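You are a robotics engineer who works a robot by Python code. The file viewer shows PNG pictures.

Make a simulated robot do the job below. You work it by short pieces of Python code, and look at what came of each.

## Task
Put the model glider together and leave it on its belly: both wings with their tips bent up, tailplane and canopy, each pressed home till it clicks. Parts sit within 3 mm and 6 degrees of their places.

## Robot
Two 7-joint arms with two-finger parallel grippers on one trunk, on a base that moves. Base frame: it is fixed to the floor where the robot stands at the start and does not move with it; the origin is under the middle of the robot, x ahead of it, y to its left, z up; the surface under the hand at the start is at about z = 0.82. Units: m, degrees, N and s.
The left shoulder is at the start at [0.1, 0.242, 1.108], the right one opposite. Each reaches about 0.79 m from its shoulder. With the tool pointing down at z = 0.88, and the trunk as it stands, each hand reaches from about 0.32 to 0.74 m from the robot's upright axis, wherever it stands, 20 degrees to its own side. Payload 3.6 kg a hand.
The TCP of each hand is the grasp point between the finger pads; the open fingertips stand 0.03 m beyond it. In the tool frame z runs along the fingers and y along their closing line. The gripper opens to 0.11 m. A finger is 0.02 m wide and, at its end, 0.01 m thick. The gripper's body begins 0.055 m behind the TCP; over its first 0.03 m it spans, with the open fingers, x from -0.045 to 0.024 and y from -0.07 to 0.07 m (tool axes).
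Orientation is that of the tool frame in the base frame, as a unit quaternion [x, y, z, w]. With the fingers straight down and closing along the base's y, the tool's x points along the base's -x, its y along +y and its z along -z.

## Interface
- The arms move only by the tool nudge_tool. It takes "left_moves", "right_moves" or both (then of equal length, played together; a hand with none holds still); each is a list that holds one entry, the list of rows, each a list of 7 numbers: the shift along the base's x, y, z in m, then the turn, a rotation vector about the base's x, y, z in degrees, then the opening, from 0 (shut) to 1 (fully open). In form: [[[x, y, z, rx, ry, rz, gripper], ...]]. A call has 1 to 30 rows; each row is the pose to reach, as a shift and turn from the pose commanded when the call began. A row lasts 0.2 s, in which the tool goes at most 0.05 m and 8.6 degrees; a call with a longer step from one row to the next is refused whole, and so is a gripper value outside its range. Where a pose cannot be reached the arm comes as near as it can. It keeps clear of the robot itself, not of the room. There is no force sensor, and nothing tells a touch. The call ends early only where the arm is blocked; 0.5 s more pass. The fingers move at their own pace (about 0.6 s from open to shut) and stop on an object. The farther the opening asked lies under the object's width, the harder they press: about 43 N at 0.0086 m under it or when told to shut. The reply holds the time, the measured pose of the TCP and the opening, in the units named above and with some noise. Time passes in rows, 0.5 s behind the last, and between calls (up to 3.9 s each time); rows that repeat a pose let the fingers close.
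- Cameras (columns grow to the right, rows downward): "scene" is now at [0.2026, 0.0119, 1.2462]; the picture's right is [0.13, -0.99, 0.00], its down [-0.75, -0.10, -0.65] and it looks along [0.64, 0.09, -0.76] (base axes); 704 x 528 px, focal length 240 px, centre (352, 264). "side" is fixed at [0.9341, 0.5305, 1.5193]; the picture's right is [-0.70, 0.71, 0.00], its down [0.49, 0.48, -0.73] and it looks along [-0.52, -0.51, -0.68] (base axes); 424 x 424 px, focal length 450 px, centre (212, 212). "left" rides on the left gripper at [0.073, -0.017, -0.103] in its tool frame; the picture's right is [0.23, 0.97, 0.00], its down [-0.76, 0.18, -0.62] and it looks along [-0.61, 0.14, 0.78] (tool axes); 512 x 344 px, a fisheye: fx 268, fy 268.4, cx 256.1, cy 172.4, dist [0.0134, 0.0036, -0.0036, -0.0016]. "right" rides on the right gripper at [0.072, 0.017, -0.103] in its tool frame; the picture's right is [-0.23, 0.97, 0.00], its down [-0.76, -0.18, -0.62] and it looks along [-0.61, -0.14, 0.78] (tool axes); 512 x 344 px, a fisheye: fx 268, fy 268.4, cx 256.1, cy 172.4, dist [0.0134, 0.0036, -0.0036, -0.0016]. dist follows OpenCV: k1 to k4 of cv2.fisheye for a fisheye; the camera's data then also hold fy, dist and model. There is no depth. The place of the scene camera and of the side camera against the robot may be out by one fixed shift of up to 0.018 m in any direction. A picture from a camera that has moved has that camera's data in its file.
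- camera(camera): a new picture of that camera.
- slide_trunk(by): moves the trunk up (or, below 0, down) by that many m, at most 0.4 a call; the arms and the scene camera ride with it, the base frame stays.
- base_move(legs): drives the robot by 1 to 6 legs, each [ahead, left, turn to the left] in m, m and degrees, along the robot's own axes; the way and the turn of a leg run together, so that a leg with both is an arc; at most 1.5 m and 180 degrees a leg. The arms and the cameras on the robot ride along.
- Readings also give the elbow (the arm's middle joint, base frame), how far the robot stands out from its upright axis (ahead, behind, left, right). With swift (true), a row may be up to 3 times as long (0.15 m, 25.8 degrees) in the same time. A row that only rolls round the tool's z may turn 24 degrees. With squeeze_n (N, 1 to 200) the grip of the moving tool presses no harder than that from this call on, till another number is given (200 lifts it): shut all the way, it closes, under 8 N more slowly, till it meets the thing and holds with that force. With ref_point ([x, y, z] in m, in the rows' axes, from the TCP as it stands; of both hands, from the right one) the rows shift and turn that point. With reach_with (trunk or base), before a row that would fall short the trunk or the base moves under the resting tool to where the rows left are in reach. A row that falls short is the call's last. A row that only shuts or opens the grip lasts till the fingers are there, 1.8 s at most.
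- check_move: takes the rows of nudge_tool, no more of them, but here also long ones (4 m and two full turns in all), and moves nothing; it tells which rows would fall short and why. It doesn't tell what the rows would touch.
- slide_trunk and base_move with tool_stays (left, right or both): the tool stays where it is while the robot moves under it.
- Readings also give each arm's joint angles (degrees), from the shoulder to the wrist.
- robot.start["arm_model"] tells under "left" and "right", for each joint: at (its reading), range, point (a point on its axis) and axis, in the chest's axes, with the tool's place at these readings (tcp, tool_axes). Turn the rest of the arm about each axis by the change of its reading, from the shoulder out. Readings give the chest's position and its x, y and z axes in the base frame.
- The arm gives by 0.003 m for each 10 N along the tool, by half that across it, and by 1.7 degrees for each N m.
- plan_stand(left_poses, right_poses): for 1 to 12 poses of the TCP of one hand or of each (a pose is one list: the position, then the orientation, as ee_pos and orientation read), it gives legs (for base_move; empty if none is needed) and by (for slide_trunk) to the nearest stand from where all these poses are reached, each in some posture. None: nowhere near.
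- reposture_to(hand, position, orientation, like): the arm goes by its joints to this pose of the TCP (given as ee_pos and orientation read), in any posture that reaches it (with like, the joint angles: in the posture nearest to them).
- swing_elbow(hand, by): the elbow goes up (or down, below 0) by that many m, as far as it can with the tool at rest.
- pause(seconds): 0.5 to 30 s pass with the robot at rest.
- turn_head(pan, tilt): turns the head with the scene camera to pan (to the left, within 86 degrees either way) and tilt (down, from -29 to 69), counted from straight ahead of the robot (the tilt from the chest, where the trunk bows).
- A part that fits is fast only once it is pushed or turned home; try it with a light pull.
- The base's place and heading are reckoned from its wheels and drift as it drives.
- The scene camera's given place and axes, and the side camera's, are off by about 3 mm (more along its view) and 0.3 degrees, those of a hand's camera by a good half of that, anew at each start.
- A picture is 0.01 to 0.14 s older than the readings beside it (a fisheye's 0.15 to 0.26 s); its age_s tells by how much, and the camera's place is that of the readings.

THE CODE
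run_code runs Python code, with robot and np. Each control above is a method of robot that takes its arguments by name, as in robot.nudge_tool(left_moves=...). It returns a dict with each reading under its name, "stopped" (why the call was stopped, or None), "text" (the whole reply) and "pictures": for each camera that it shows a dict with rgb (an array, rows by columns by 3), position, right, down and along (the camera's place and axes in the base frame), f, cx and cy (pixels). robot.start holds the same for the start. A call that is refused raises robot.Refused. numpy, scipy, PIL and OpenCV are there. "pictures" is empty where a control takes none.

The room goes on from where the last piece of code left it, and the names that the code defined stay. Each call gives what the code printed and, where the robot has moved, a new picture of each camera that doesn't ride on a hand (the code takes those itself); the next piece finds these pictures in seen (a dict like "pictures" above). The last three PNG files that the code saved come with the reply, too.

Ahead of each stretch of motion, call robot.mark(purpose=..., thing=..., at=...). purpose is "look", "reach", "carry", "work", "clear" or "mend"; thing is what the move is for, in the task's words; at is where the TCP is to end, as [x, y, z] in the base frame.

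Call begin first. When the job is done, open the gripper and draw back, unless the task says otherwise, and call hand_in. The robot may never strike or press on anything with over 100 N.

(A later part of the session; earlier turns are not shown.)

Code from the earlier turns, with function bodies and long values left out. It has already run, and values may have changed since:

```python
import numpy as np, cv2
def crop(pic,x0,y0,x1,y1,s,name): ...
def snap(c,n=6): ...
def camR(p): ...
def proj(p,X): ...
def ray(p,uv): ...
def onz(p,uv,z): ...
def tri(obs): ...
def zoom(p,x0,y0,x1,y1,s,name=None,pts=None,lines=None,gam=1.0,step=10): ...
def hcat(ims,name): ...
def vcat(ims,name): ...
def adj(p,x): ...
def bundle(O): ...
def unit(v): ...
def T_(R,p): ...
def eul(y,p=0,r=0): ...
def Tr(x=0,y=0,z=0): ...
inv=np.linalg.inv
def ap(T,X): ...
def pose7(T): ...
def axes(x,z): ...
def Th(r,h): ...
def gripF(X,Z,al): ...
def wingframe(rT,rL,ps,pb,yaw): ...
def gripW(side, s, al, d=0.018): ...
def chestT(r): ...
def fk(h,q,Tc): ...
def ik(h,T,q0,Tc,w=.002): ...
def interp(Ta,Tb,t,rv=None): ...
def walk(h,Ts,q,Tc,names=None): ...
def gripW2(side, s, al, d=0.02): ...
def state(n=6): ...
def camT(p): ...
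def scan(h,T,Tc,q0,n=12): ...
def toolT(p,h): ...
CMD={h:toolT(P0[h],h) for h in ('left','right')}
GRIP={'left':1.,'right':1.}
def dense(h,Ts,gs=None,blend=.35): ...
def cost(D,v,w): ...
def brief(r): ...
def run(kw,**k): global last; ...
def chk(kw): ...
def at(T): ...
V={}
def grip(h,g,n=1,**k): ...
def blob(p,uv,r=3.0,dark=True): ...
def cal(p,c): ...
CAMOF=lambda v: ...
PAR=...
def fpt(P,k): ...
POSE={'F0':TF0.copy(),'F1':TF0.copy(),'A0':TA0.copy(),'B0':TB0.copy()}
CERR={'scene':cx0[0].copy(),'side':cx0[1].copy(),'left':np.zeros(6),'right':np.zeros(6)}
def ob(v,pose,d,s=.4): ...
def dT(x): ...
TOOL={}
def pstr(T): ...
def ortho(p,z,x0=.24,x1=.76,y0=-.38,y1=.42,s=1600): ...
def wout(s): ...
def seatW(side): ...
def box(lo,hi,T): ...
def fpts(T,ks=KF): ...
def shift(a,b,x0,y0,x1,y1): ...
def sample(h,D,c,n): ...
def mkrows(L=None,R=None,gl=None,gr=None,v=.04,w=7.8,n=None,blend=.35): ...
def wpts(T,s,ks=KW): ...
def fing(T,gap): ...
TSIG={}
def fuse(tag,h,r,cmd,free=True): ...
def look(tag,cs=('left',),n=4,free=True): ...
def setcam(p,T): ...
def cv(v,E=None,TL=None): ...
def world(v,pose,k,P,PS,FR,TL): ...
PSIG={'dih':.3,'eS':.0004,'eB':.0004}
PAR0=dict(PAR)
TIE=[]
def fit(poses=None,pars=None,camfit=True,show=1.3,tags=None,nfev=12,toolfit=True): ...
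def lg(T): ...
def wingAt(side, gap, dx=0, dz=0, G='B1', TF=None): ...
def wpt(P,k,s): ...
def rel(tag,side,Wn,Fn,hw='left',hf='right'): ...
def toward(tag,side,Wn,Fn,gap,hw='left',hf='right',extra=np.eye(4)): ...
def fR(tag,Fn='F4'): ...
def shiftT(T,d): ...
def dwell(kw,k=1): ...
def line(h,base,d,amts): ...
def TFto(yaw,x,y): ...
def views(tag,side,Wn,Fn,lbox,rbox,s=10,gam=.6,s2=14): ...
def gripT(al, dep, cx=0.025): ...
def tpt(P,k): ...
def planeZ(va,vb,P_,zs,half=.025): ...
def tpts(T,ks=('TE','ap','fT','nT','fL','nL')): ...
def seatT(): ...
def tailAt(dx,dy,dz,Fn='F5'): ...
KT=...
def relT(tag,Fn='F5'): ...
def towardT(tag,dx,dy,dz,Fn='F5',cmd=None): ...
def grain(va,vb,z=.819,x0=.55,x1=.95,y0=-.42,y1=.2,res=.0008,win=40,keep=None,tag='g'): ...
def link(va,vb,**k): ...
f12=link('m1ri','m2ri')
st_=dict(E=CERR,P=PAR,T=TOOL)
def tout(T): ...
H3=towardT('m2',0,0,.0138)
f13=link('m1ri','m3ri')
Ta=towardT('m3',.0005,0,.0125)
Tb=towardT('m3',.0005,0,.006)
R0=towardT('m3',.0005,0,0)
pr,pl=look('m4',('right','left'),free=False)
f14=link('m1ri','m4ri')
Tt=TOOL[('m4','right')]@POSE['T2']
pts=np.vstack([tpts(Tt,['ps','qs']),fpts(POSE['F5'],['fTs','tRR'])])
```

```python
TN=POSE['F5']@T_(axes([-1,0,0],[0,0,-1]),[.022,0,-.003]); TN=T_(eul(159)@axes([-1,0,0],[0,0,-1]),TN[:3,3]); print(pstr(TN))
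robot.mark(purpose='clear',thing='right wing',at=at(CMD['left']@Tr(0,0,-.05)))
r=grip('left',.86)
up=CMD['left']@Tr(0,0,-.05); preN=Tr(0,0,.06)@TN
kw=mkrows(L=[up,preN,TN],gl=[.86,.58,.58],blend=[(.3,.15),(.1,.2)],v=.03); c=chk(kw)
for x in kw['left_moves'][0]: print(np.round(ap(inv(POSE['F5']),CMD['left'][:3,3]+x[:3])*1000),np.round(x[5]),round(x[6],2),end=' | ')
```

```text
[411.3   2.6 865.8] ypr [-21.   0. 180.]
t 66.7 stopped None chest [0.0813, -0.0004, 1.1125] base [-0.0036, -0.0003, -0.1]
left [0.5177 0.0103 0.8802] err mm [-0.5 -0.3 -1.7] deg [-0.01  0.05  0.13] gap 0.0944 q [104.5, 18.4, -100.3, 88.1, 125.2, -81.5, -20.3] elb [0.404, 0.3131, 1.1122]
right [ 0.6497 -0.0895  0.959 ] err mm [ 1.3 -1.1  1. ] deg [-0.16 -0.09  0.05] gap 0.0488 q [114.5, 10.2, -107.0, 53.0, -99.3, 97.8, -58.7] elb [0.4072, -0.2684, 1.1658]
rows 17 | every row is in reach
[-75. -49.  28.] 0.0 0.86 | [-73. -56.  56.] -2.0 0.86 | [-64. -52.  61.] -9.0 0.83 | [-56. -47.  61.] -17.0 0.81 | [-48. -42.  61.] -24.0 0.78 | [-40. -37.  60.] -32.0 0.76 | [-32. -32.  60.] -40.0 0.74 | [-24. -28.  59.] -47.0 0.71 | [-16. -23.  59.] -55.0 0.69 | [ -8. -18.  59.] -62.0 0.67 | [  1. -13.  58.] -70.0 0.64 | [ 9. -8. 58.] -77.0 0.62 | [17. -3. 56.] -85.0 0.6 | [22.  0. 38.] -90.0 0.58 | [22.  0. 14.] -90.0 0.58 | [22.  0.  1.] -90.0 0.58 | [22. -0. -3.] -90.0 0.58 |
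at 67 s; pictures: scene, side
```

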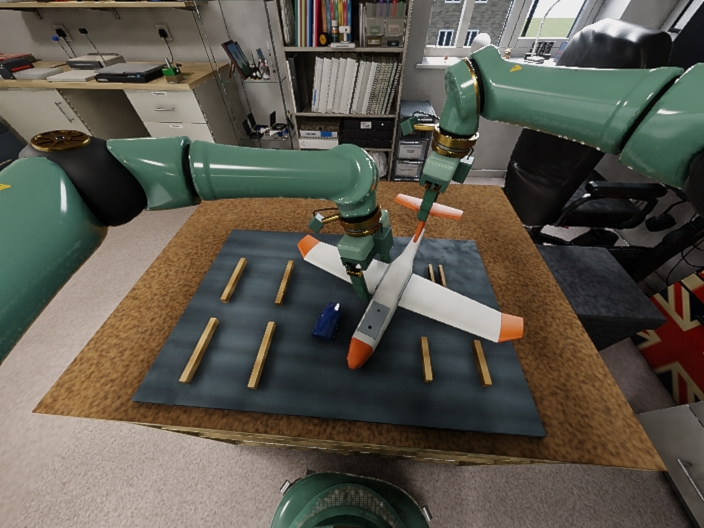

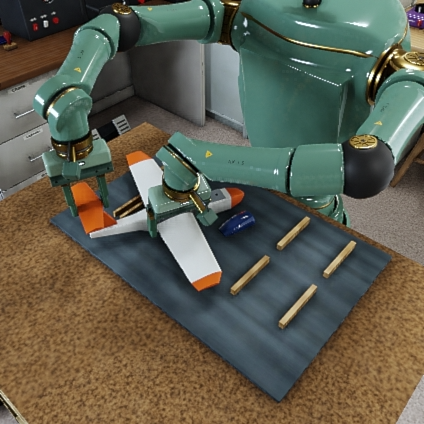

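```python
robot.mark(purpose='reach',thing='fuselage',at=at(TN))
r=run(kw)
pl,=look('n1',('left',))
zoom(cv('n1le'),0,0,512,230,3,'a.png',pts=fpts(POSE['F5']),step=20)
```

```text
t 70.7 stopped None chest [0.0803, -0.0, 1.1133] base [-0.0036, -0.0003, -0.1]
left [0.4101 0.002  0.8643] err mm [-1.2 -0.6 -1.5] deg [ 0.07 -0.25 -0.09] gap 0.0635 q [97.8, 14.2, -95.1, 109.2, 115.5, -103.6, -73.0] elb [0.4086, 0.2895, 1.0788]
right [ 0.6496 -0.0895  0.9591] err mm [ 1.2 -1.1  1.1] deg [-0.16 -0.09  0.05] gap 0.0488 q [114.4, 10.2, -107.0, 52.9, -99.3, 97.8, -58.8] elb [0.4069, -0.2682, 1.1628]
n1 left cam tool-cmd mm [-2.6 -0.3 -2.1] deg [ 0.12 -0.33 -0.08]
at 71 s; pictures: scene, side, a.png
```

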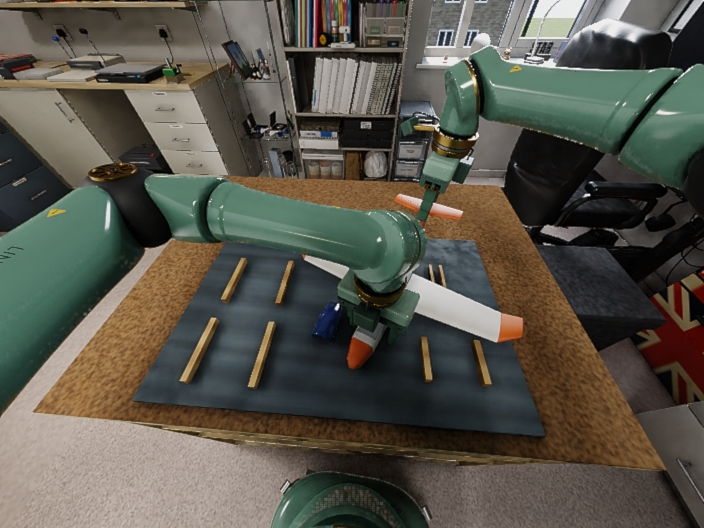

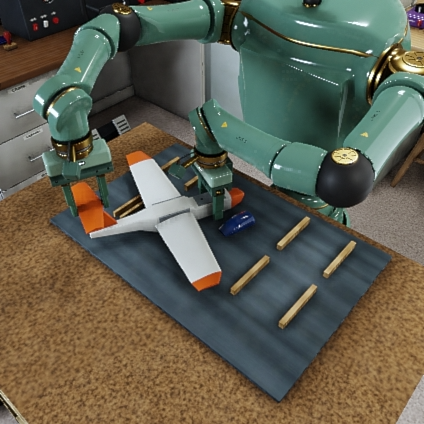

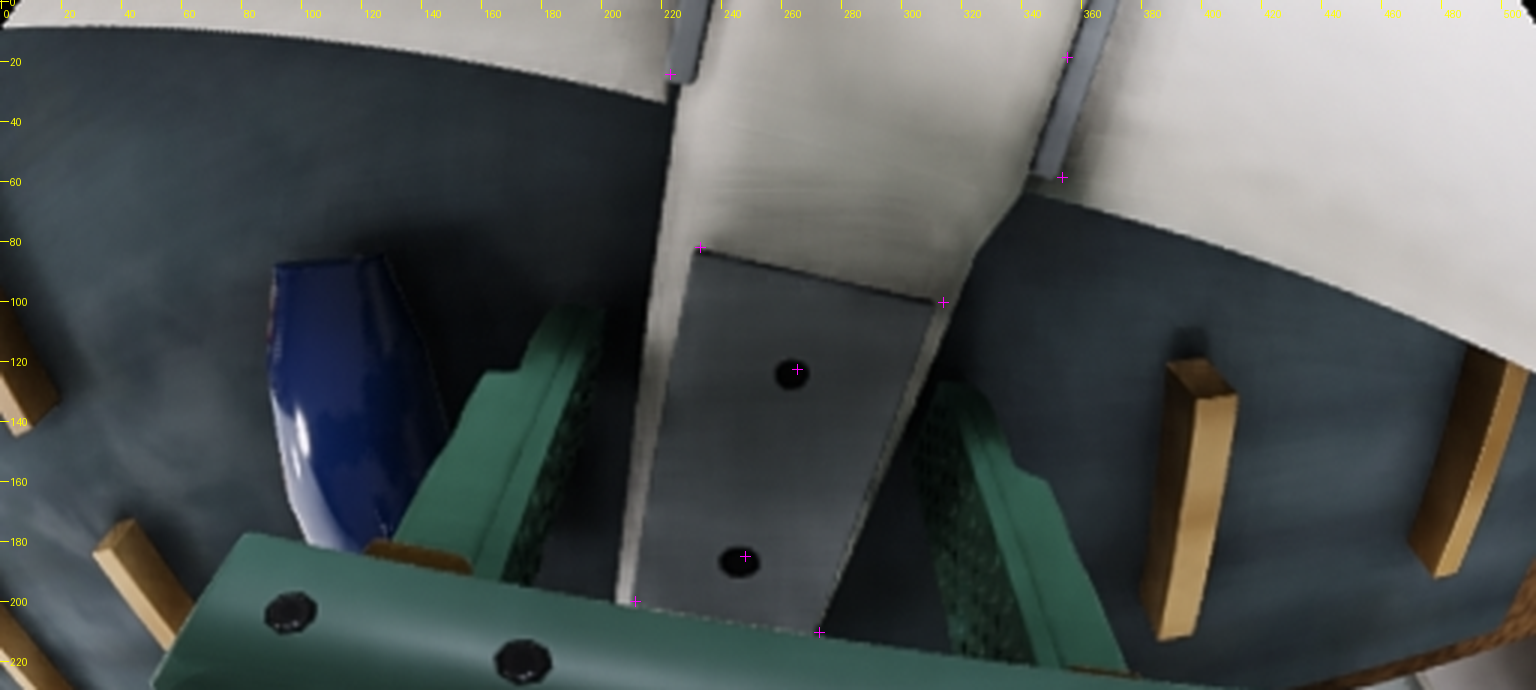

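```python
POSE['F6']=POSE['F5'].copy()
ob('n1le','F6',{'fCs':blob(pl,(263.5,124.3),7.5),'fCb':blob(pl,(246,187),8.5)},.25); ob('n1le','F6',{'cRR':(231.3,82.7),'cRL':(311.8,100.8)},.6)
r=grip('left',0,squeeze_n=200)
dn=np.array([0,0,-1.]); LN=CMD['left'].copy()
robot.mark(purpose='work',thing='tailplane',at=at(R0))
r=run({'left_moves':[line('left',LN,dn,[.003,.006,.007,.007,.007,.007,.007,.007])],'right_moves':[line('right',R0,dn,[-.006,-.005,-.002,.001,.004,.0065,.0075,.0075])]})
pr,pl,ps,pd=look('n2',('right','left','scene','side'),free=False)
print('tail in hand',shift(V['m2ri'],pr,195,0,235,40),'holes in L',blob(pl,(263.5,124.3),7.5),blob(pl,(246,187),8.5))
f_=link('m1ri','n2ri'); TIE.append((['T2'],f_)); ob('n2ri','T2',{'fL':(202.7,8.8)},3)
TSIG[('n2','right')]=(.0015,.005)
SD=fit(['T2','F5','T1','T0'],[],False,show=2.7)
print('tailplane (if it has not slid in the fingers) in the old seat frame',pstr(relT('n2')))
hcat([zoom(V['m4ri'],170,0,340,220,3),zoom(pr,170,0,340,220,3)],'a.png')
Tt=POSE['F5']@seatT()
hcat([zoom(cv('n2sc'),390,175,475,250,8,lines=tout(Tt),pts=fpts(POSE['F5'],KT)),zoom(cv('n2si'),55,165,125,245,8,lines=tout(Tt),pts=fpts(POSE['F5'],KT))],'b.png')
print('boom in side picture',shift(V['m2si'],pd,85,228,150,245))
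```

```text
t 71.7 stopped None chest [0.0803, -0.0001, 1.1133] base [-0.0036, -0.0003, -0.1]
left [0.4102 0.0022 0.8646] err mm [-1.1 -0.4 -1.2] deg [ 0.09 -0.13 -0.09] gap 0.0394 q [97.9, 14.2, -95.1, 109.3, 115.6, -103.6, -73.0] elb [0.4086, 0.2895, 1.0788]
right [ 0.6497 -0.0906  0.9587] err mm [ 1.3 -2.2  0.7] deg [-0.16 -0.09  0.05] gap 0.0488 q [114.4, 10.2, -107.0, 52.9, -99.3, 97.8, -58.8] elb [0.4069, -0.2682, 1.1628]
t 73.4 stopped None chest [0.079, 0.0005, 1.1132] base [-0.0035, -0.0003, -0.1]
left [0.4102 0.0023 0.8646] err mm [-1.1 -0.3  5.8] deg [ 0.2  -0.15 -0.09] gap 0.0394 q [97.7, 14.1, -95.0, 108.8, 115.6, -103.6, -73.4] elb [0.4047, 0.2905, 1.0807]
right [ 0.6485 -0.0906  0.9528] err mm [ 0.1 -2.2  8.3] deg [ 0.17 -0.56 -0.06] gap 0.0488 q [113.5, 10.4, -106.8, 53.2, -99.5, 96.5, -58.2] elb [0.4071, -0.2672, 1.1625]
n2 right cam tool-cmd mm [-0.3 -0.5  9.8] deg [ 0.07 -0.55  0.21]
n2 left cam tool-cmd mm [-2.6 -0.   5.2] deg [ 0.17 -0.27 -0.09]
tail in hand [ 0.0947 -0.1315] holes in L [265.6987 125.187 ] [248.2936 187.2754]
29 matches, mean shift mm [-0.22   -0.7152  0.    ]
it 1 rms px 0.46
F5 [431.8  -5.2 868.7] ypr [159.03  -0.1    0.29] sd [0.3 0.3 0.4] [0.5 0.1 0.2]
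T0 [ 490.4 -303.4  830.4] ypr [53.71 -0.51 -0.23] sd [0.4 0.5 0.5] [0.3 1.2 0.2]
T1 [ 461.6 -325.2  830.4] ypr [54.41  0.23  0.07] sd [0.3 0.4 0.4] [0.2 0.6 0.1]
T2 [-0.7 25.  22.6] ypr [ -90.02   -0.22 -174.93] sd [0.1 0.1 0.3] [0.3 0.7 0.1]
tailplane (if it has not slid in the fingers) in the old seat frame [1.  0.2 1.2] ypr [ 0.03  0.37 -0.18]
boom in side picture [1.4978 0.164 ]
at 73 s; pictures: scene, side, a.png, b.png
```

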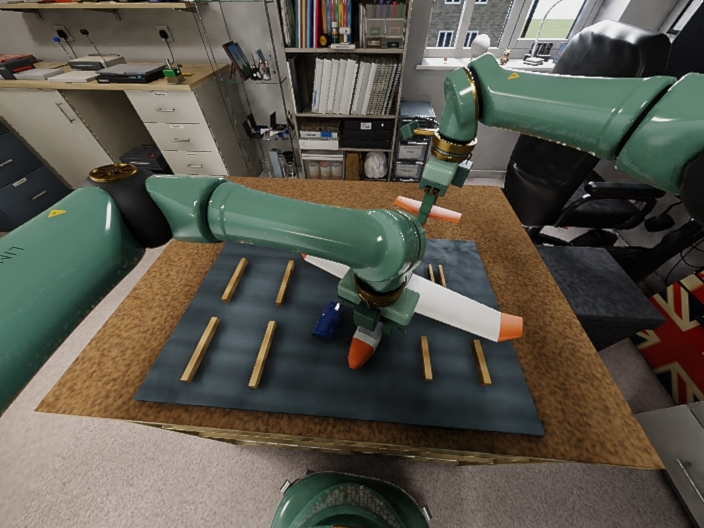

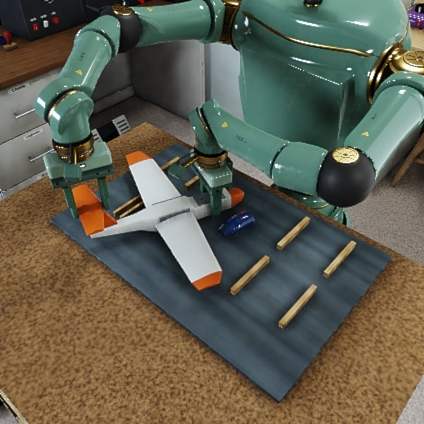

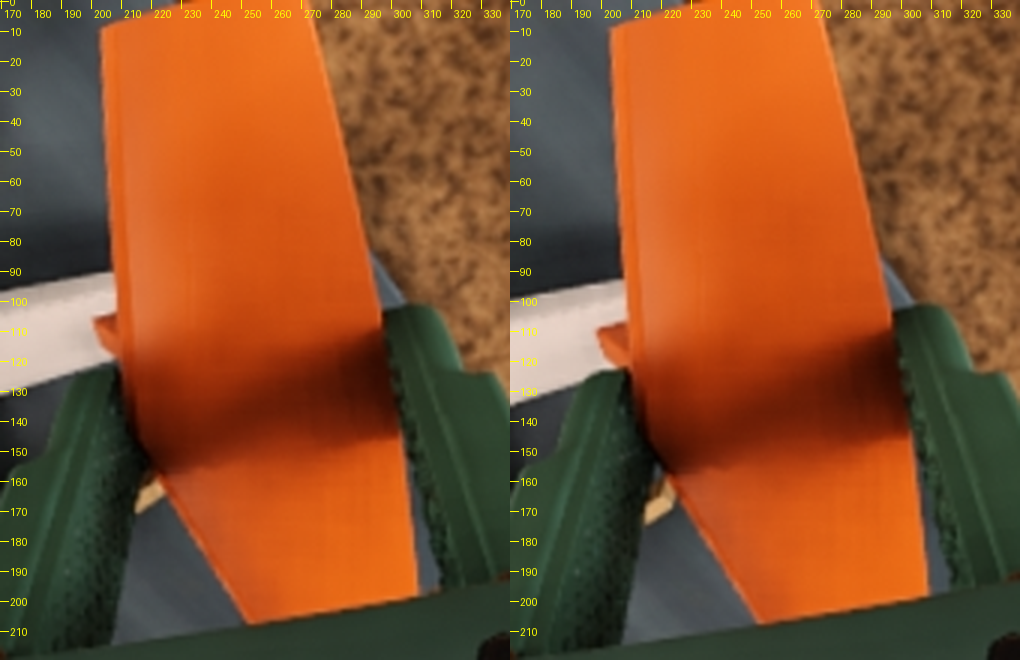

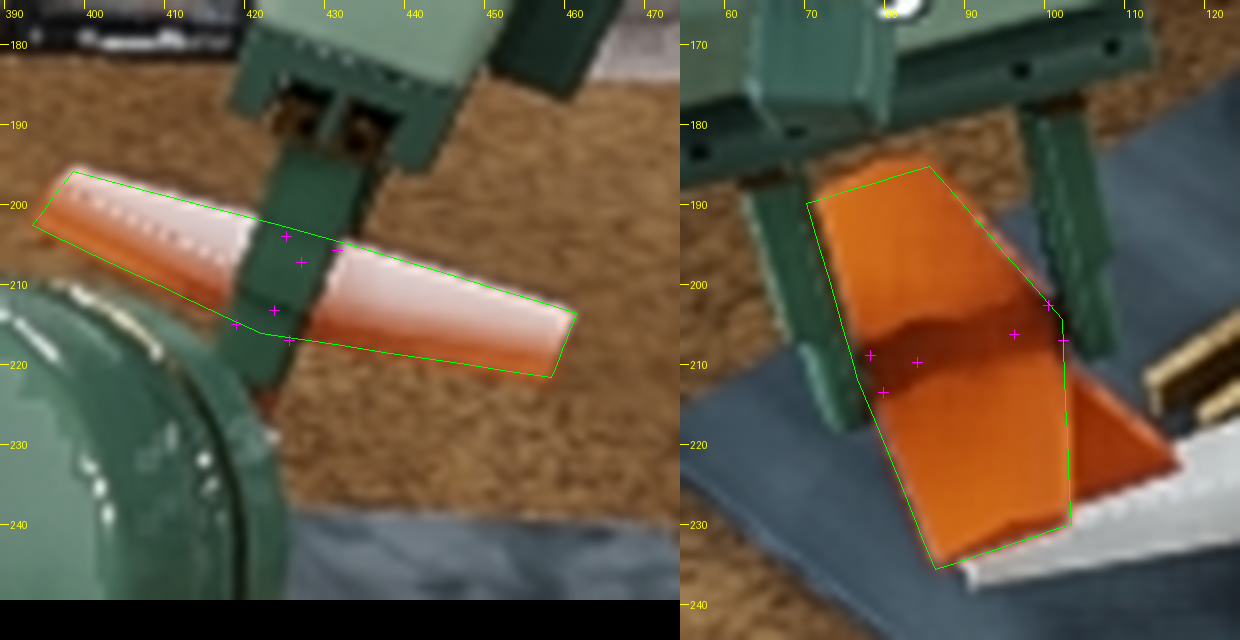

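```python
r=run({'right_moves':[line('right',R0,dn,[.004,0,-.004,-.0065,-.007,-.007])]})
pr2,pd2=look('n3',('right','side'),free=False)
print('boom seen from the right hand: pulled vs pressed',shift(pr,pr2,120,85,205,150),' half-in vs pressed',shift(pr,V['m4ri'],120,85,205,150))
hcat([zoom(V['m4ri'],165,80,225,145,7),zoom(pr,165,80,225,145,7),zoom(pr2,165,80,225,145,7)],'a.png')
hcat([zoom(pd,65,185,135,245,9),zoom(pd2,65,185,135,245,9)],'b.png')
```

```text
t 74.7 stopped None chest [0.0798, 0.0008, 1.1125] base [-0.0035, -0.0003, -0.1]
left [0.4102 0.0023 0.8646] err mm [-1.1 -0.3  5.8] deg [-0.06 -0.34  0.15] gap 0.0394 q [97.8, 14.2, -95.1, 109.1, 115.5, -103.5, -73.0] elb [0.4079, 0.2913, 1.0802]
right [ 0.6497 -0.0894  0.9597] err mm [ 1.3 -1.   0.7] deg [-0.25 -0.15  0.04] gap 0.0488 q [114.5, 10.0, -107.0, 52.7, -99.3, 97.9, -58.7] elb [0.4082, -0.2667, 1.162]
n3 right cam tool-cmd mm [0.3 1.1 1.2] deg [-0.38 -0.13  0.11]
boom seen from the right hand: pulled vs pressed [ 2.6732 -3.8326]  half-in vs pressed [ 2.2678 -3.1643]
at 75 s; pictures: scene, side, a.png, b.png
```

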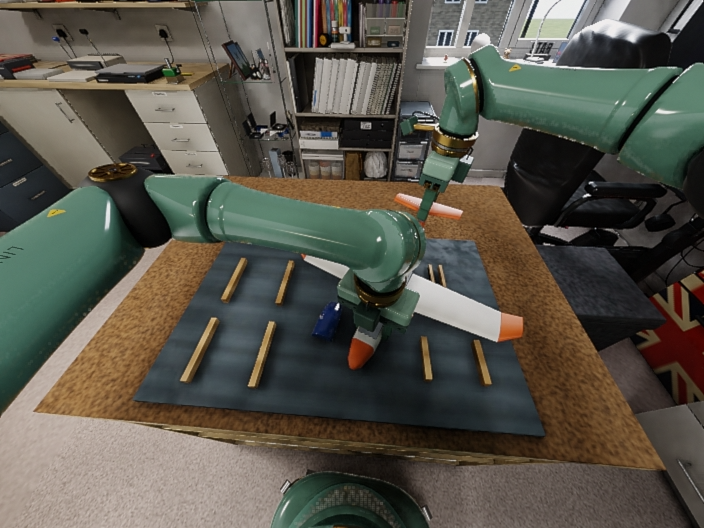

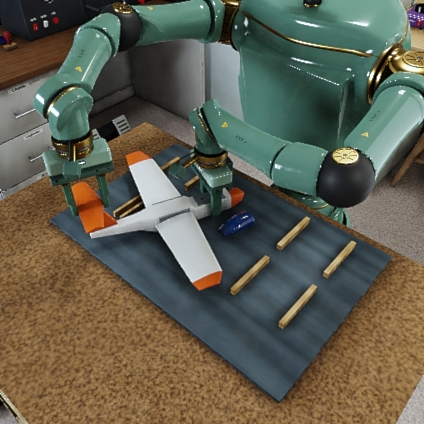

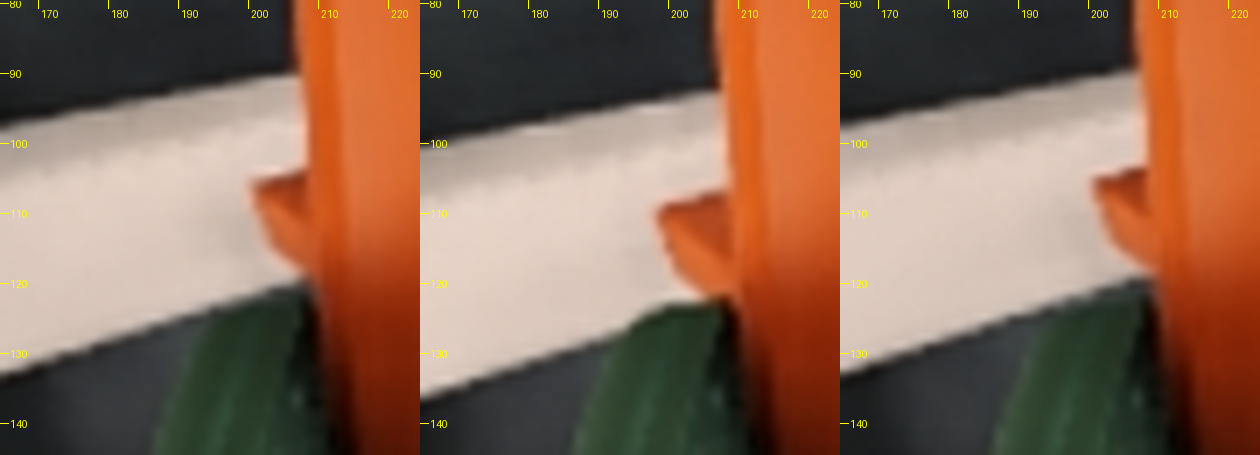

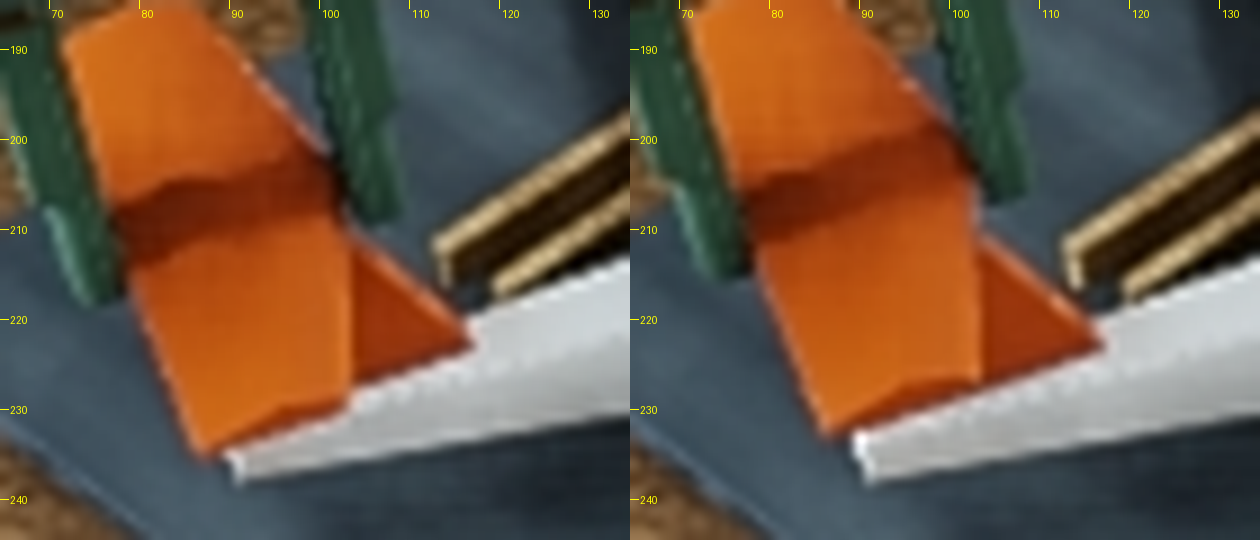

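```python
f_=link('m1ri','n3ri'); TIE.append((['T2'],f_)); ob('n3ri','T2',{'fL':(202.7,8.8)},3)
robot.mark(purpose='mend',thing='tailplane',at=at(shiftT(R0,-dn*.0135)))
r=run({'right_moves':[line('right',R0,dn,[-.014,-.024,-.030,-.030,-.024,-.017,-.0138,-.0132,-.0132])]})
pr3,=look('n4',('right',))
f_=link('m1ri','n4ri'); TIE.append((['T2'],f_)); ob('n4ri','T2',{'fL':(202.7,8.8)},3)
for t_ in('n3','n4'): TSIG[(t_,'right')]=(.001,.003)
SD=fit(['T2','F5','T1','T0'],[],False,show=2.7)
for t_ in('m4','n2','n3','n4'): print(t_,pstr(relT(t_)))
print('tail in hand',shift(V['m2ri'],pr3,195,0,235,40))
print('boom n4 vs m3',shift(V['m3ri'],pr3,120,80,205,145),'n3 vs m4',shift(V['m4ri'],pr2,120,85,205,150))
hcat([zoom(V['m3ri'],165,80,225,145,9),zoom(pr3,165,80,225,145,9)],'a.png')
```

```text
30 matches, mean shift mm [0.5499 0.1899 0.    ]
t 77.2 stopped None chest [0.0795, 0.0008, 1.1124] base [-0.0036, -0.0003, -0.1]
left [0.4102 0.0022 0.8645] err mm [-1.1 -0.4  5.7] deg [-0.2  -0.43  0.27] gap 0.0394 q [97.8, 14.2, -95.0, 109.2, 115.3, -103.5, -73.0] elb [0.4057, 0.2905, 1.0783]
right [ 0.6474 -0.0887  0.9664] err mm [-1.  -0.3  1.2] deg [-0.25 -0.15  0.04] gap 0.0488 q [115.0, 9.9, -107.0, 52.5, -99.1, 98.5, -59.2] elb [0.4068, -0.2686, 1.1669]
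n4 right cam tool-cmd mm [-0.1  0.4  0.5] deg [-0.18 -0.02  0.2 ]
30 matches, mean shift mm [-0.6442  0.6806  0.    ]
it 2 rms px 0.46
F5 [431.9  -5.2 868.7] ypr [159.04  -0.09   0.29] sd [0.3 0.3 0.4] [0.5 0.1 0.2]
T0 [ 490.4 -303.4  830.4] ypr [53.71 -0.5  -0.23] sd [0.4 0.5 0.5] [0.3 1.2 0.2]
T1 [ 461.6 -325.2  830.4] ypr [54.41  0.24  0.07] sd [0.3 0.4 0.4] [0.2 0.6 0.1]
T2 [-0.7 25.  22.6] ypr [ -90.02   -0.23 -174.94] sd [0.1 0.1 0.3] [0.3 0.7 0.1]
m4 [0.4 0.2 6.6] ypr [-0.03  0.08  0.33]
n2 [1.  0.3 1.1] ypr [ 0.02  0.37 -0.18]
n3 [ 1.2 -0.1  7.9] ypr [-0.05  0.14  0.26]
n4 [ 2.2 -0.5 14.4] ypr [-0.01  0.07  0.27]
tail in hand [-0.119   0.0128]
boom n4 vs m3 [ 3.1194 -1.5953] n3 vs m4 [ 0.5265 -0.6435]
at 77 s; pictures: scene, side, a.png
```

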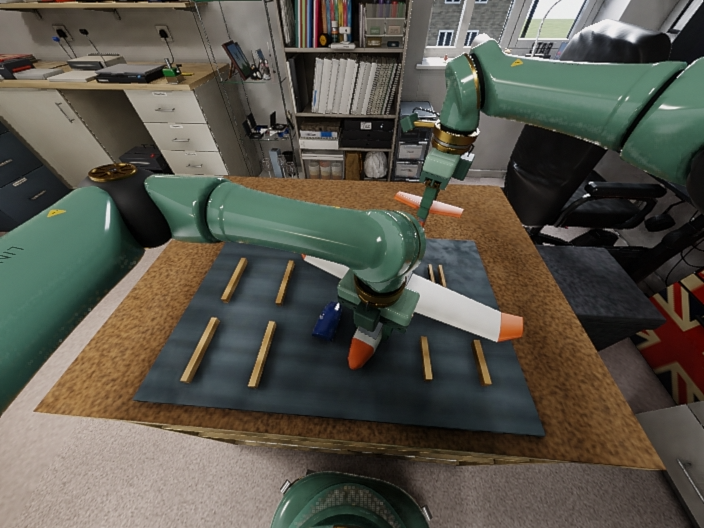

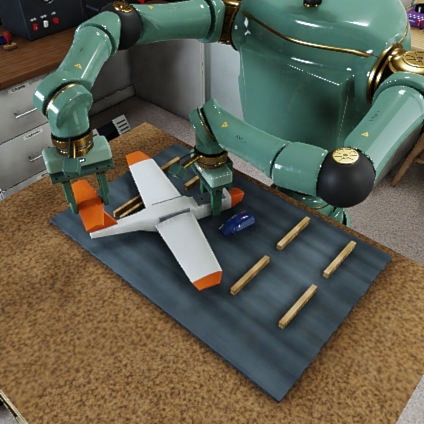

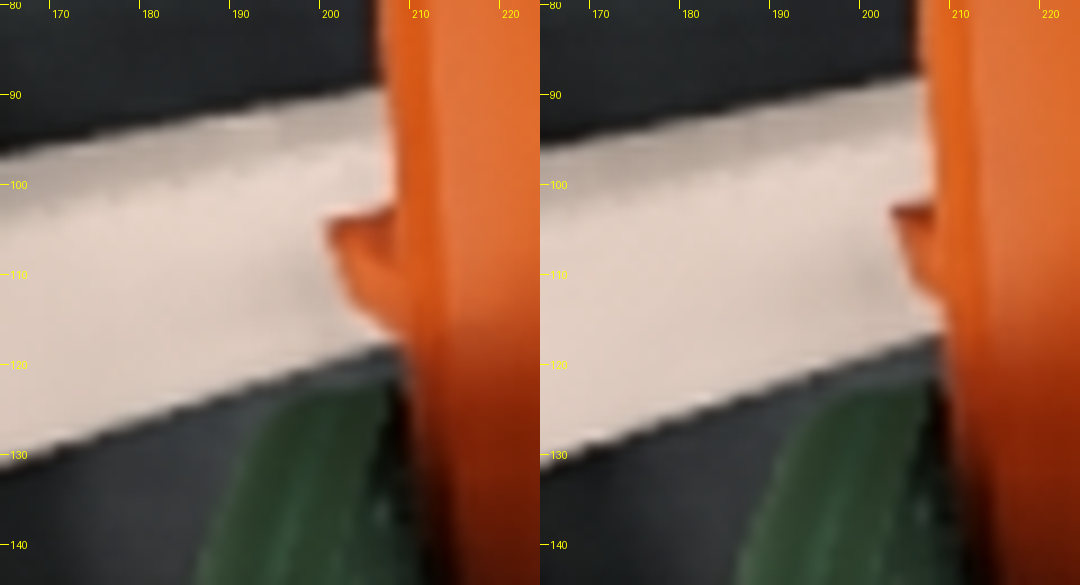

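```python
Ta=towardT('n4',.0012,.0001,.0128); Tb=towardT('n4',.0012,.0001,.006); R0=towardT('n4',.0012,.0001,.0011)
robot.mark(purpose='work',thing='tailplane',at=at(R0))
r=run(mkrows(R=[Ta,Tb],v=.003,blend=.2))
dz=last['right_ee_pos'][2]-CMD['right'][2,3]; print('give',dz)
if dz<.0025:
    r=run({'left_moves':[line('left',LN,dn,[.008,.01,.0115,.0115,.0115,.0115,.0115,.0115])],'right_moves':[line('right',R0,dn,[-.002,.001,.004,.007,.0095,.011,.011,.011])]})
    pr,pl,pd=look('n5',('right','left','side'),free=False)
    print('tail in hand',shift(V['m2ri'],pr,195,0,235,40),'boom vs first press',shift(V['n2ri'],pr,120,85,205,150))
    r=run({'left_moves':[line('left',LN,dn,[.01,.008,.007,.007,.007,.007,.007])],'right_moves':[line('right',R0,dn,[.007,.003,-.001,-.004,-.0058,-.006,-.006])]})
    pr2,pd2=look('n6',('right','side'),free=False)
    print('boom seen from the right hand: pulled vs pressed',shift(pr,pr2,120,85,205,150))
    hcat([zoom(V['n2ri'],165,80,225,145,7),zoom(pr,165,80,225,145,7),zoom(pr2,165,80,225,145,7)],'a.png')
    hcat([zoom(pd,65,185,135,245,9),zoom(pd2,65,185,135,245,9)],'b.png')
```

```text
t 78.6 stopped None chest [0.0795, 0.0008, 1.1124] base [-0.0036, -0.0003, -0.1]
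left [0.4101 0.0021 0.8645] err mm [-1.2 -0.5  5.7] deg [-0.22 -0.54  0.27] gap 0.0394 q [97.8, 14.2, -95.0, 109.2, 115.3, -103.5, -72.9] elb [0.4057, 0.2905, 1.0783]
right [ 0.6492 -0.0899  0.9573] err mm [ 0.1 -0.4  0.4] deg [-0.52 -0.13  0.03] gap 0.0488 q [114.1, 10.0, -107.1, 52.5, -99.2, 97.5, -58.9] elb [0.4065, -0.2667, 1.1622]
give 0.000399804137940607
t 80.3 stopped None chest [0.0769, 0.0003, 1.1133] base [-0.0036, -0.0003, -0.1]
left [0.4101 0.0021 0.8645] err mm [-1.2 -0.5 10.2] deg [-0.08 -0.45  0.27] gap 0.0394 q [97.6, 14.2, -95.0, 108.7, 115.3, -103.5, -73.4] elb [0.4057, 0.2905, 1.0783]
right [ 0.6498 -0.0896  0.9526] err mm [ 0.8 -0.1 11.6] deg [-0.01 -0.47  0.09] gap 0.0488 q [113.3, 10.2, -106.8, 52.5, -99.3, 96.4, -58.6] elb [0.4056, -0.2674, 1.1577]
n5 right cam tool-cmd mm [ 0.7  0.1 11.7] deg [-0.1  -0.53  0.05]
n5 left cam tool-cmd mm [-1.9 -0.2 10.5] deg [ 0.08 -0.46  0.07]
tail in hand [ 0.0927 -0.0921] boom vs first press [-0.0298  0.2375]
t 82.0 stopped None chest [0.0792, -0.0009, 1.114] base [-0.0036, -0.0003, -0.1]
left [0.4103 0.0021 0.8645] err mm [-1.  -0.5  5.7] deg [-0.2  -0.43  0.27] gap 0.0394 q [97.8, 14.2, -95.1, 109.1, 115.3, -103.4, -73.0] elb [0.4057, 0.2905, 1.0783]
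right [ 0.6493 -0.0898  0.9572] err mm [ 0.3 -0.3 -0.8] deg [-0.18 -0.03  0.04] gap 0.0488 q [114.2, 10.0, -107.0, 52.2, -99.0, 97.7, -59.2] elb [0.4053, -0.2664, 1.1619]
n6 right cam tool-cmd mm [0.3 0.5 1. ] deg [-0.33  0.01  0.2 ]
boom seen from the right hand: pulled vs pressed [ 2.4295 -3.5274]
at 82 s; pictures: scene, side, a.png, b.png
```

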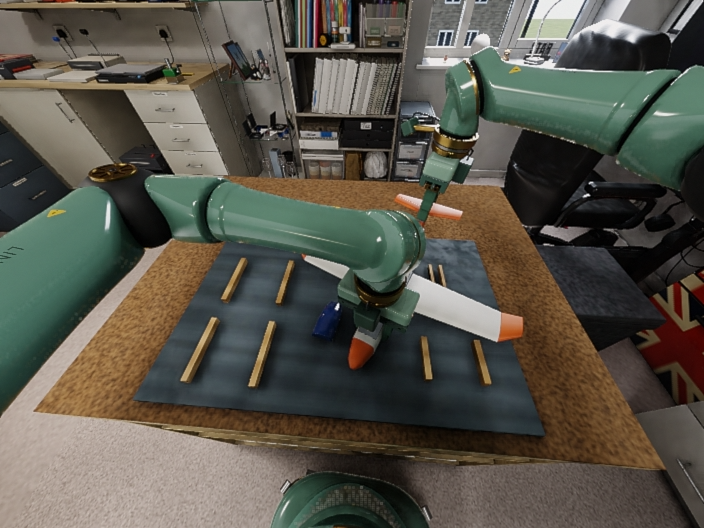

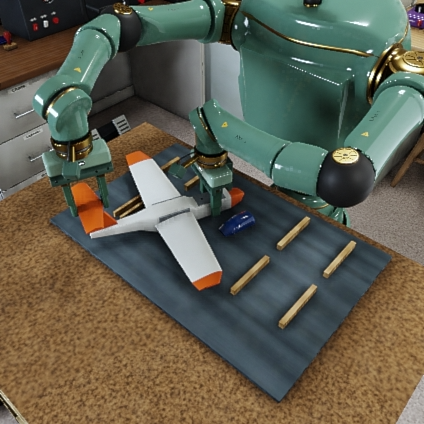

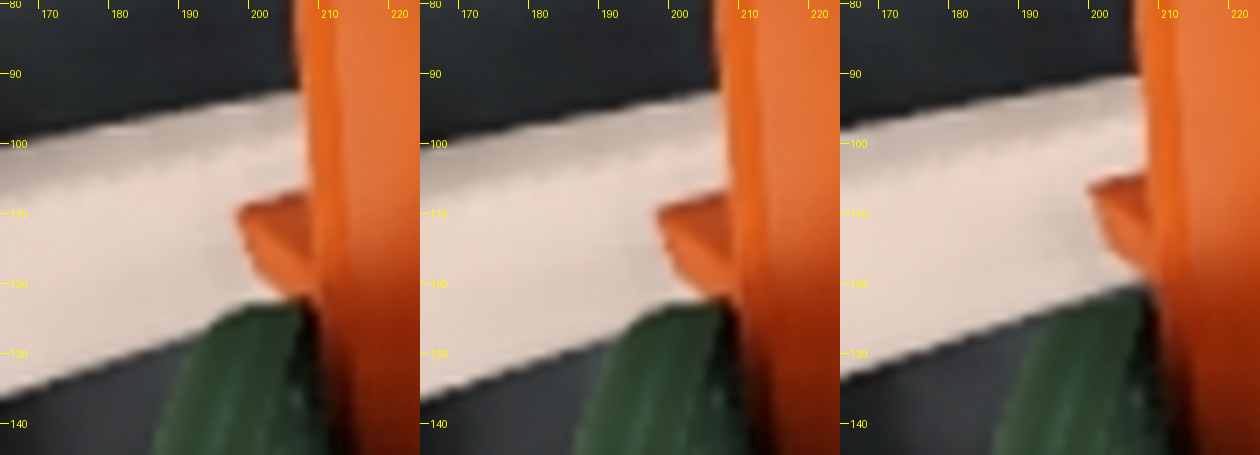

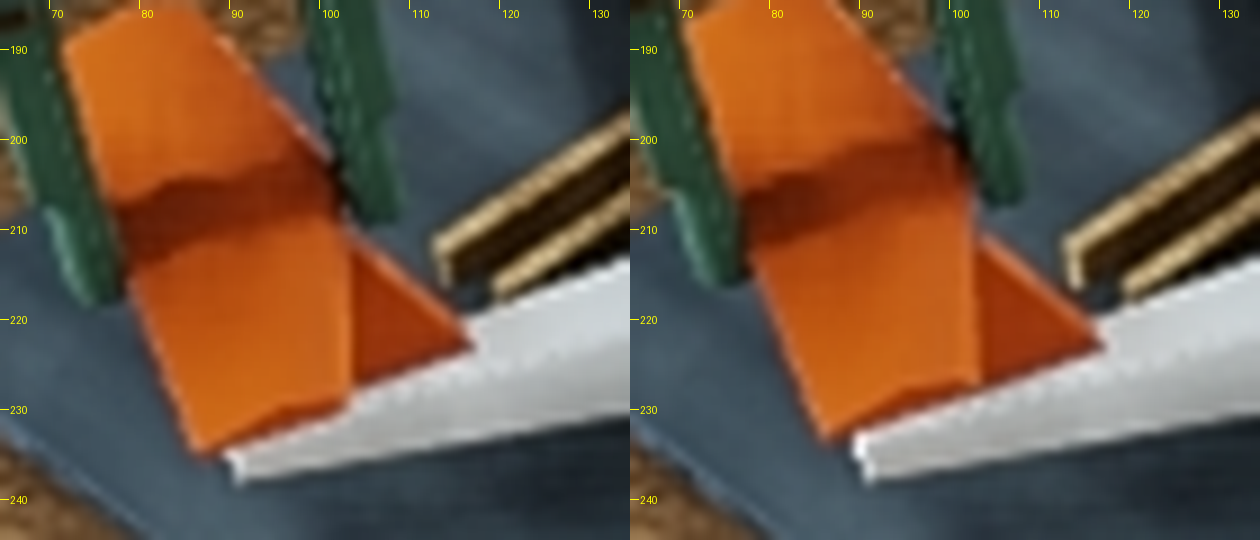

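```python
for t_ in('n5','n6'):
    f_=link('m1ri',t_+'ri'); TIE.append((['T2'],f_)); ob(t_+'ri','T2',{'fL':(202.7,8.8)},3); TSIG[(t_,'right')]=(.0015,.004)
robot.mark(purpose='mend',thing='tailplane',at=at(shiftT(R0,-dn*.0125)))
rows=line('right',R0,dn,[-.016,-.034,-.050,-.056,-.056,-.050,-.036,-.022,-.0145,-.0125,-.0122])
chk({'right_moves':[rows]})
r=run({'right_moves':[rows[:5]]})
prh,pdh,psh=look('n7',('right','side','scene'))
zoom(prh,150,0,360,220,4,'a.png')
hcat([zoom(pdh,55,155,135,245,8),zoom(psh,385,155,475,245,8)],'b.png')
```

```text
29 matches, mean shift mm [0.7971 0.2482 0.    ]
30 matches, mean shift mm [0.0331 0.5329 0.    ]
rows 11 | every row is in reach
t 83.1 stopped None chest [0.0791, -0.001, 1.114] base [-0.0036, -0.0003, -0.1]
left [0.4103 0.002  0.8645] err mm [-1.  -0.6  5.7] deg [-0.2  -0.43  0.27] gap 0.0394 q [97.8, 14.2, -95.1, 109.0, 115.4, -103.5, -73.1] elb [0.4057, 0.2905, 1.0783]
right [ 0.6505 -0.0912  1.0084] err mm [ 1.5 -1.7  0.4] deg [-0.17 -0.03  0.1 ] gap 0.0488 q [119.1, 8.7, -107.4, 49.2, -97.9, 103.7, -63.6] elb [0.4025, -0.2617, 1.1885]
n7 right cam tool-cmd mm [ 0.9 -0.3  0.8] deg [-0.3  -0.08  0.11]
at 83 s; pictures: scene, side, a.png, b.png
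```

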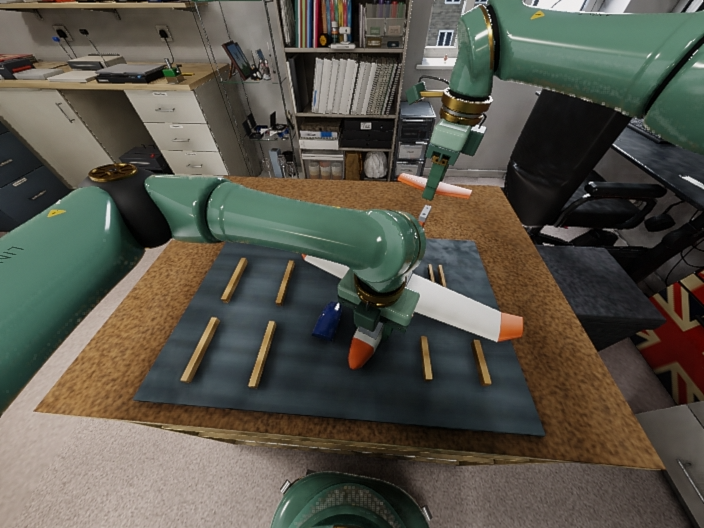

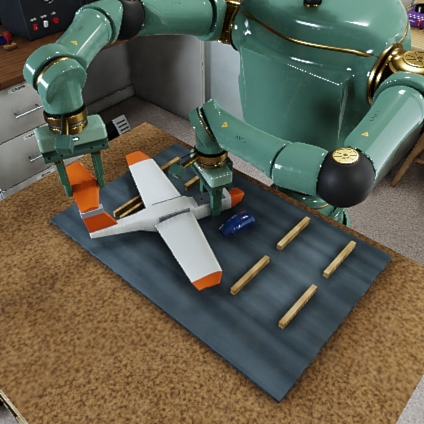

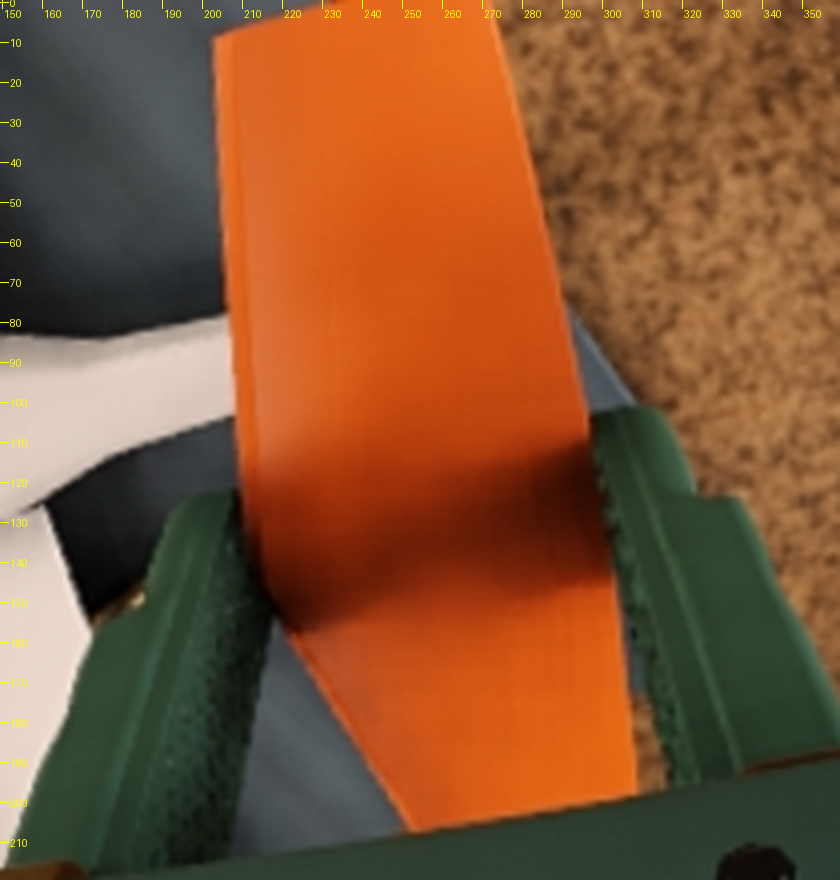

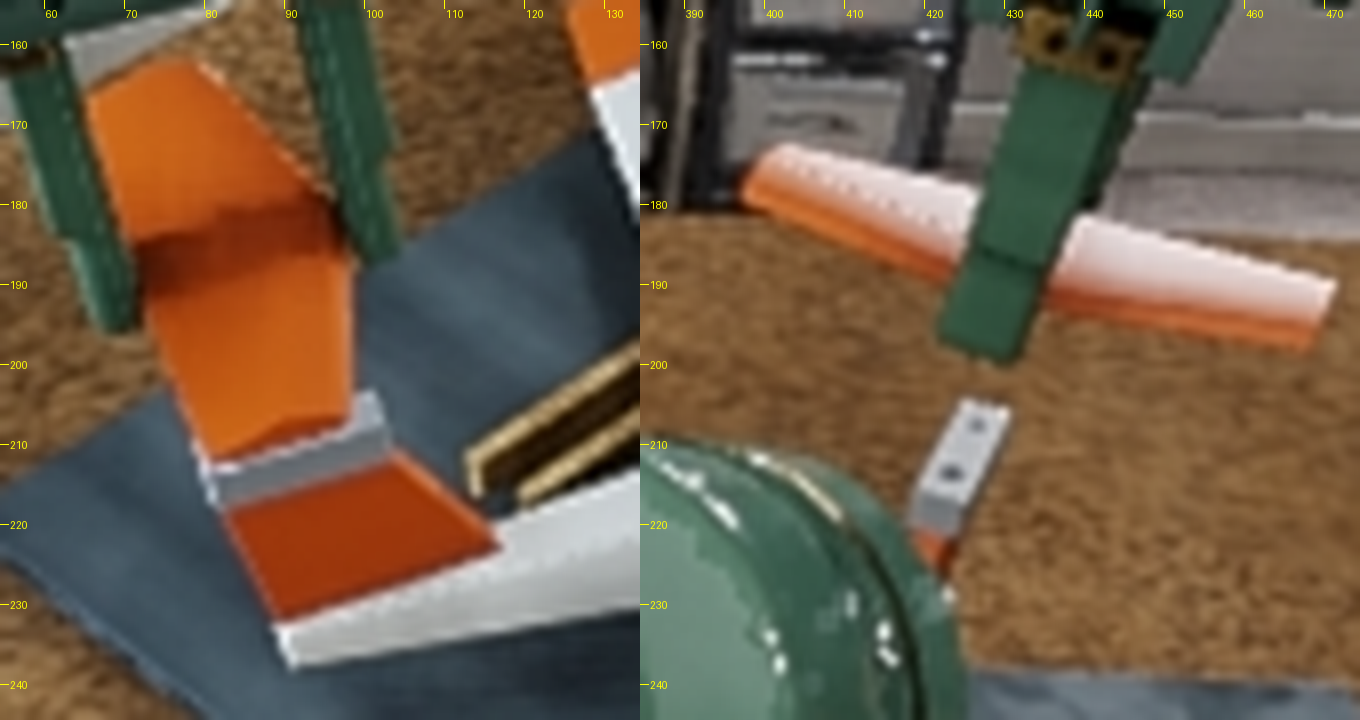

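```python
import inspect
print(pstr(CMD['right']), pstr(CMD['left']))
print(pstr(R0), pstr(LN))
print(GRIP)
print([k for k in V.keys()][-24:])
from PIL import Image
Image.fromarray(V['n7ri']['rgb']).resize((1024,688),Image.LANCZOS).save('a.png')
```

```text
[ 649.   -89.5 1008. ] ypr [  68.91   -4.86 -179.53] [411.3   2.6 858.8] ypr [-21.   0. 180.]
[649.  -89.5 952. ] ypr [  68.91   -4.86 -179.53] [411.3   2.6 865.8] ypr [-21.   0. 180.]
{'left': 0.0, 'right': 0.0}
['m2ri', 'm2le', 'm2sc', 'm2si', 'm3ri', 'm3le', 'm4ri', 'm4le', 'n1le', 'n2ri', 'n2le', 'n2sc', 'n2si', 'n3ri', 'n3si', 'n4ri', 'n5ri', 'n5le', 'n5si', 'n6ri', 'n6si', 'n7ri', 'n7si', 'n7sc']
at 83 s; pictures: a.png
```

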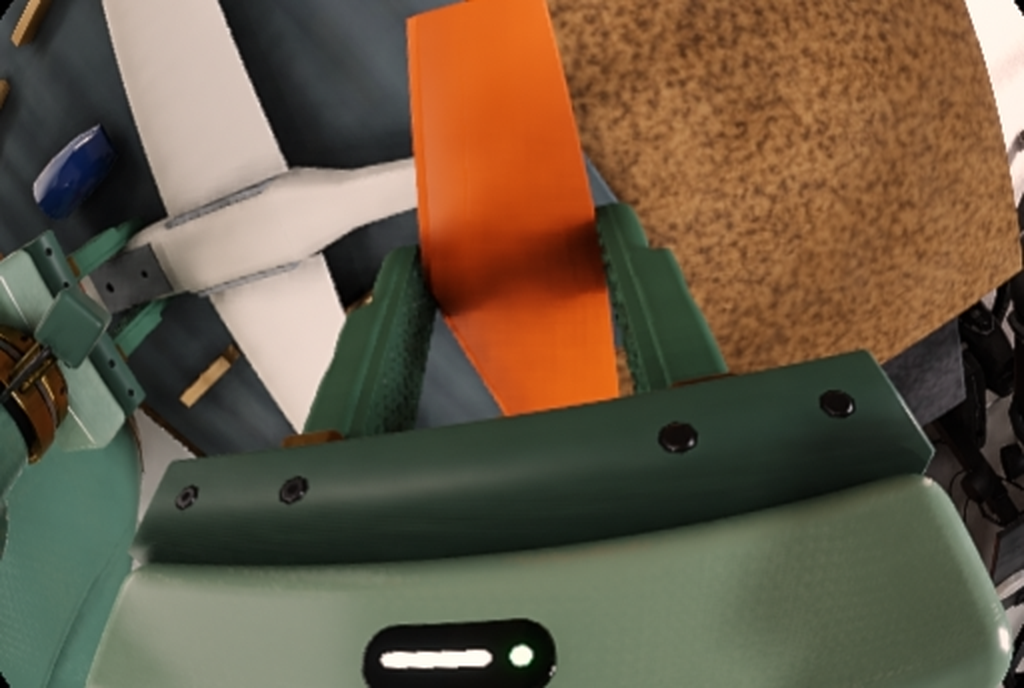

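```python
for t in ('m2','m3','m4','n2','n3','n4','n5','n6','n7'):
    try: print(t,pstr(relT(t)))
    except Exception as e: print(t,e)
def ctr(v,P): return proj(cv(v),P)[0]
P=ap(POSE['F5'],np.array([-.232,0,.0614]))
print(P)
ims=[]
for v in ('n3si','n5si','n6si','n7si'):
    u=ctr(v,P); print(v,u)
    ims.append(Image.fromarray(V[v]['rgb'][int(u[1])-50:int(u[1])+40,int(u[0])-55:int(u[0])+55]).resize((660,540),Image.LANCZOS))
W=Image.new('RGB',(1320,1080))
for i,m in enumerate(ims): W.paste(m,((i%2)*660,(i//2)*540))
W.save('a.png')
ims=[]
for v in ('n2sc','n7sc'):
    u=ctr(v,P); print(v,u)
    ims.append(Image.fromarray(V[v]['rgb'][int(u[1])-50:int(u[1])+40,int(u[0])-55:int(u[0])+55]).resize((660,540),Image.LANCZOS))
W=Image.new('RGB',(1320,540))
for i,m in enumerate(ims): W.paste(m,((i%2)*660,0))
W.save('b.png')
Image.fromarray(V['n5le']['rgb']).resize((1024,688),Image.LANCZOS).save('c.png')
```

```text
m2 [-5.3  2.  17.3] ypr [-0.21  0.03 -0.14]
m3 [-1.3  0.  13.2] ypr [ 0.3  -0.13 -0.54]
m4 [0.4 0.2 6.6] ypr [-0.03  0.08  0.33]
n2 [1.  0.3 1.1] ypr [ 0.02  0.37 -0.18]
n3 [ 1.2 -0.1  7.9] ypr [-0.05  0.14  0.26]
n4 [ 2.2 -0.5 14.4] ypr [-0.01  0.07  0.27]
n5 [-0.1 -0.2  0.4] ypr [-0.03  0.35 -0.23]
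n6 [0.5 0.  5.6] ypr [ 0.02 -0.04  0.14]
n7 [-0.   0.7 55.9] ypr [-0.04 -0.06  0.02]
[ 0.6487 -0.0879  0.9297]
n3si [ 90.4113 208.0824]
n5si [ 90.4113 208.0824]
n6si [ 90.4113 208.0824]
n7si [ 90.4113 208.0824]
n2sc [425.4477 210.3739]
n7sc [425.4853 210.2785]
at 83 s; pictures: a.png, b.png, c.png
```

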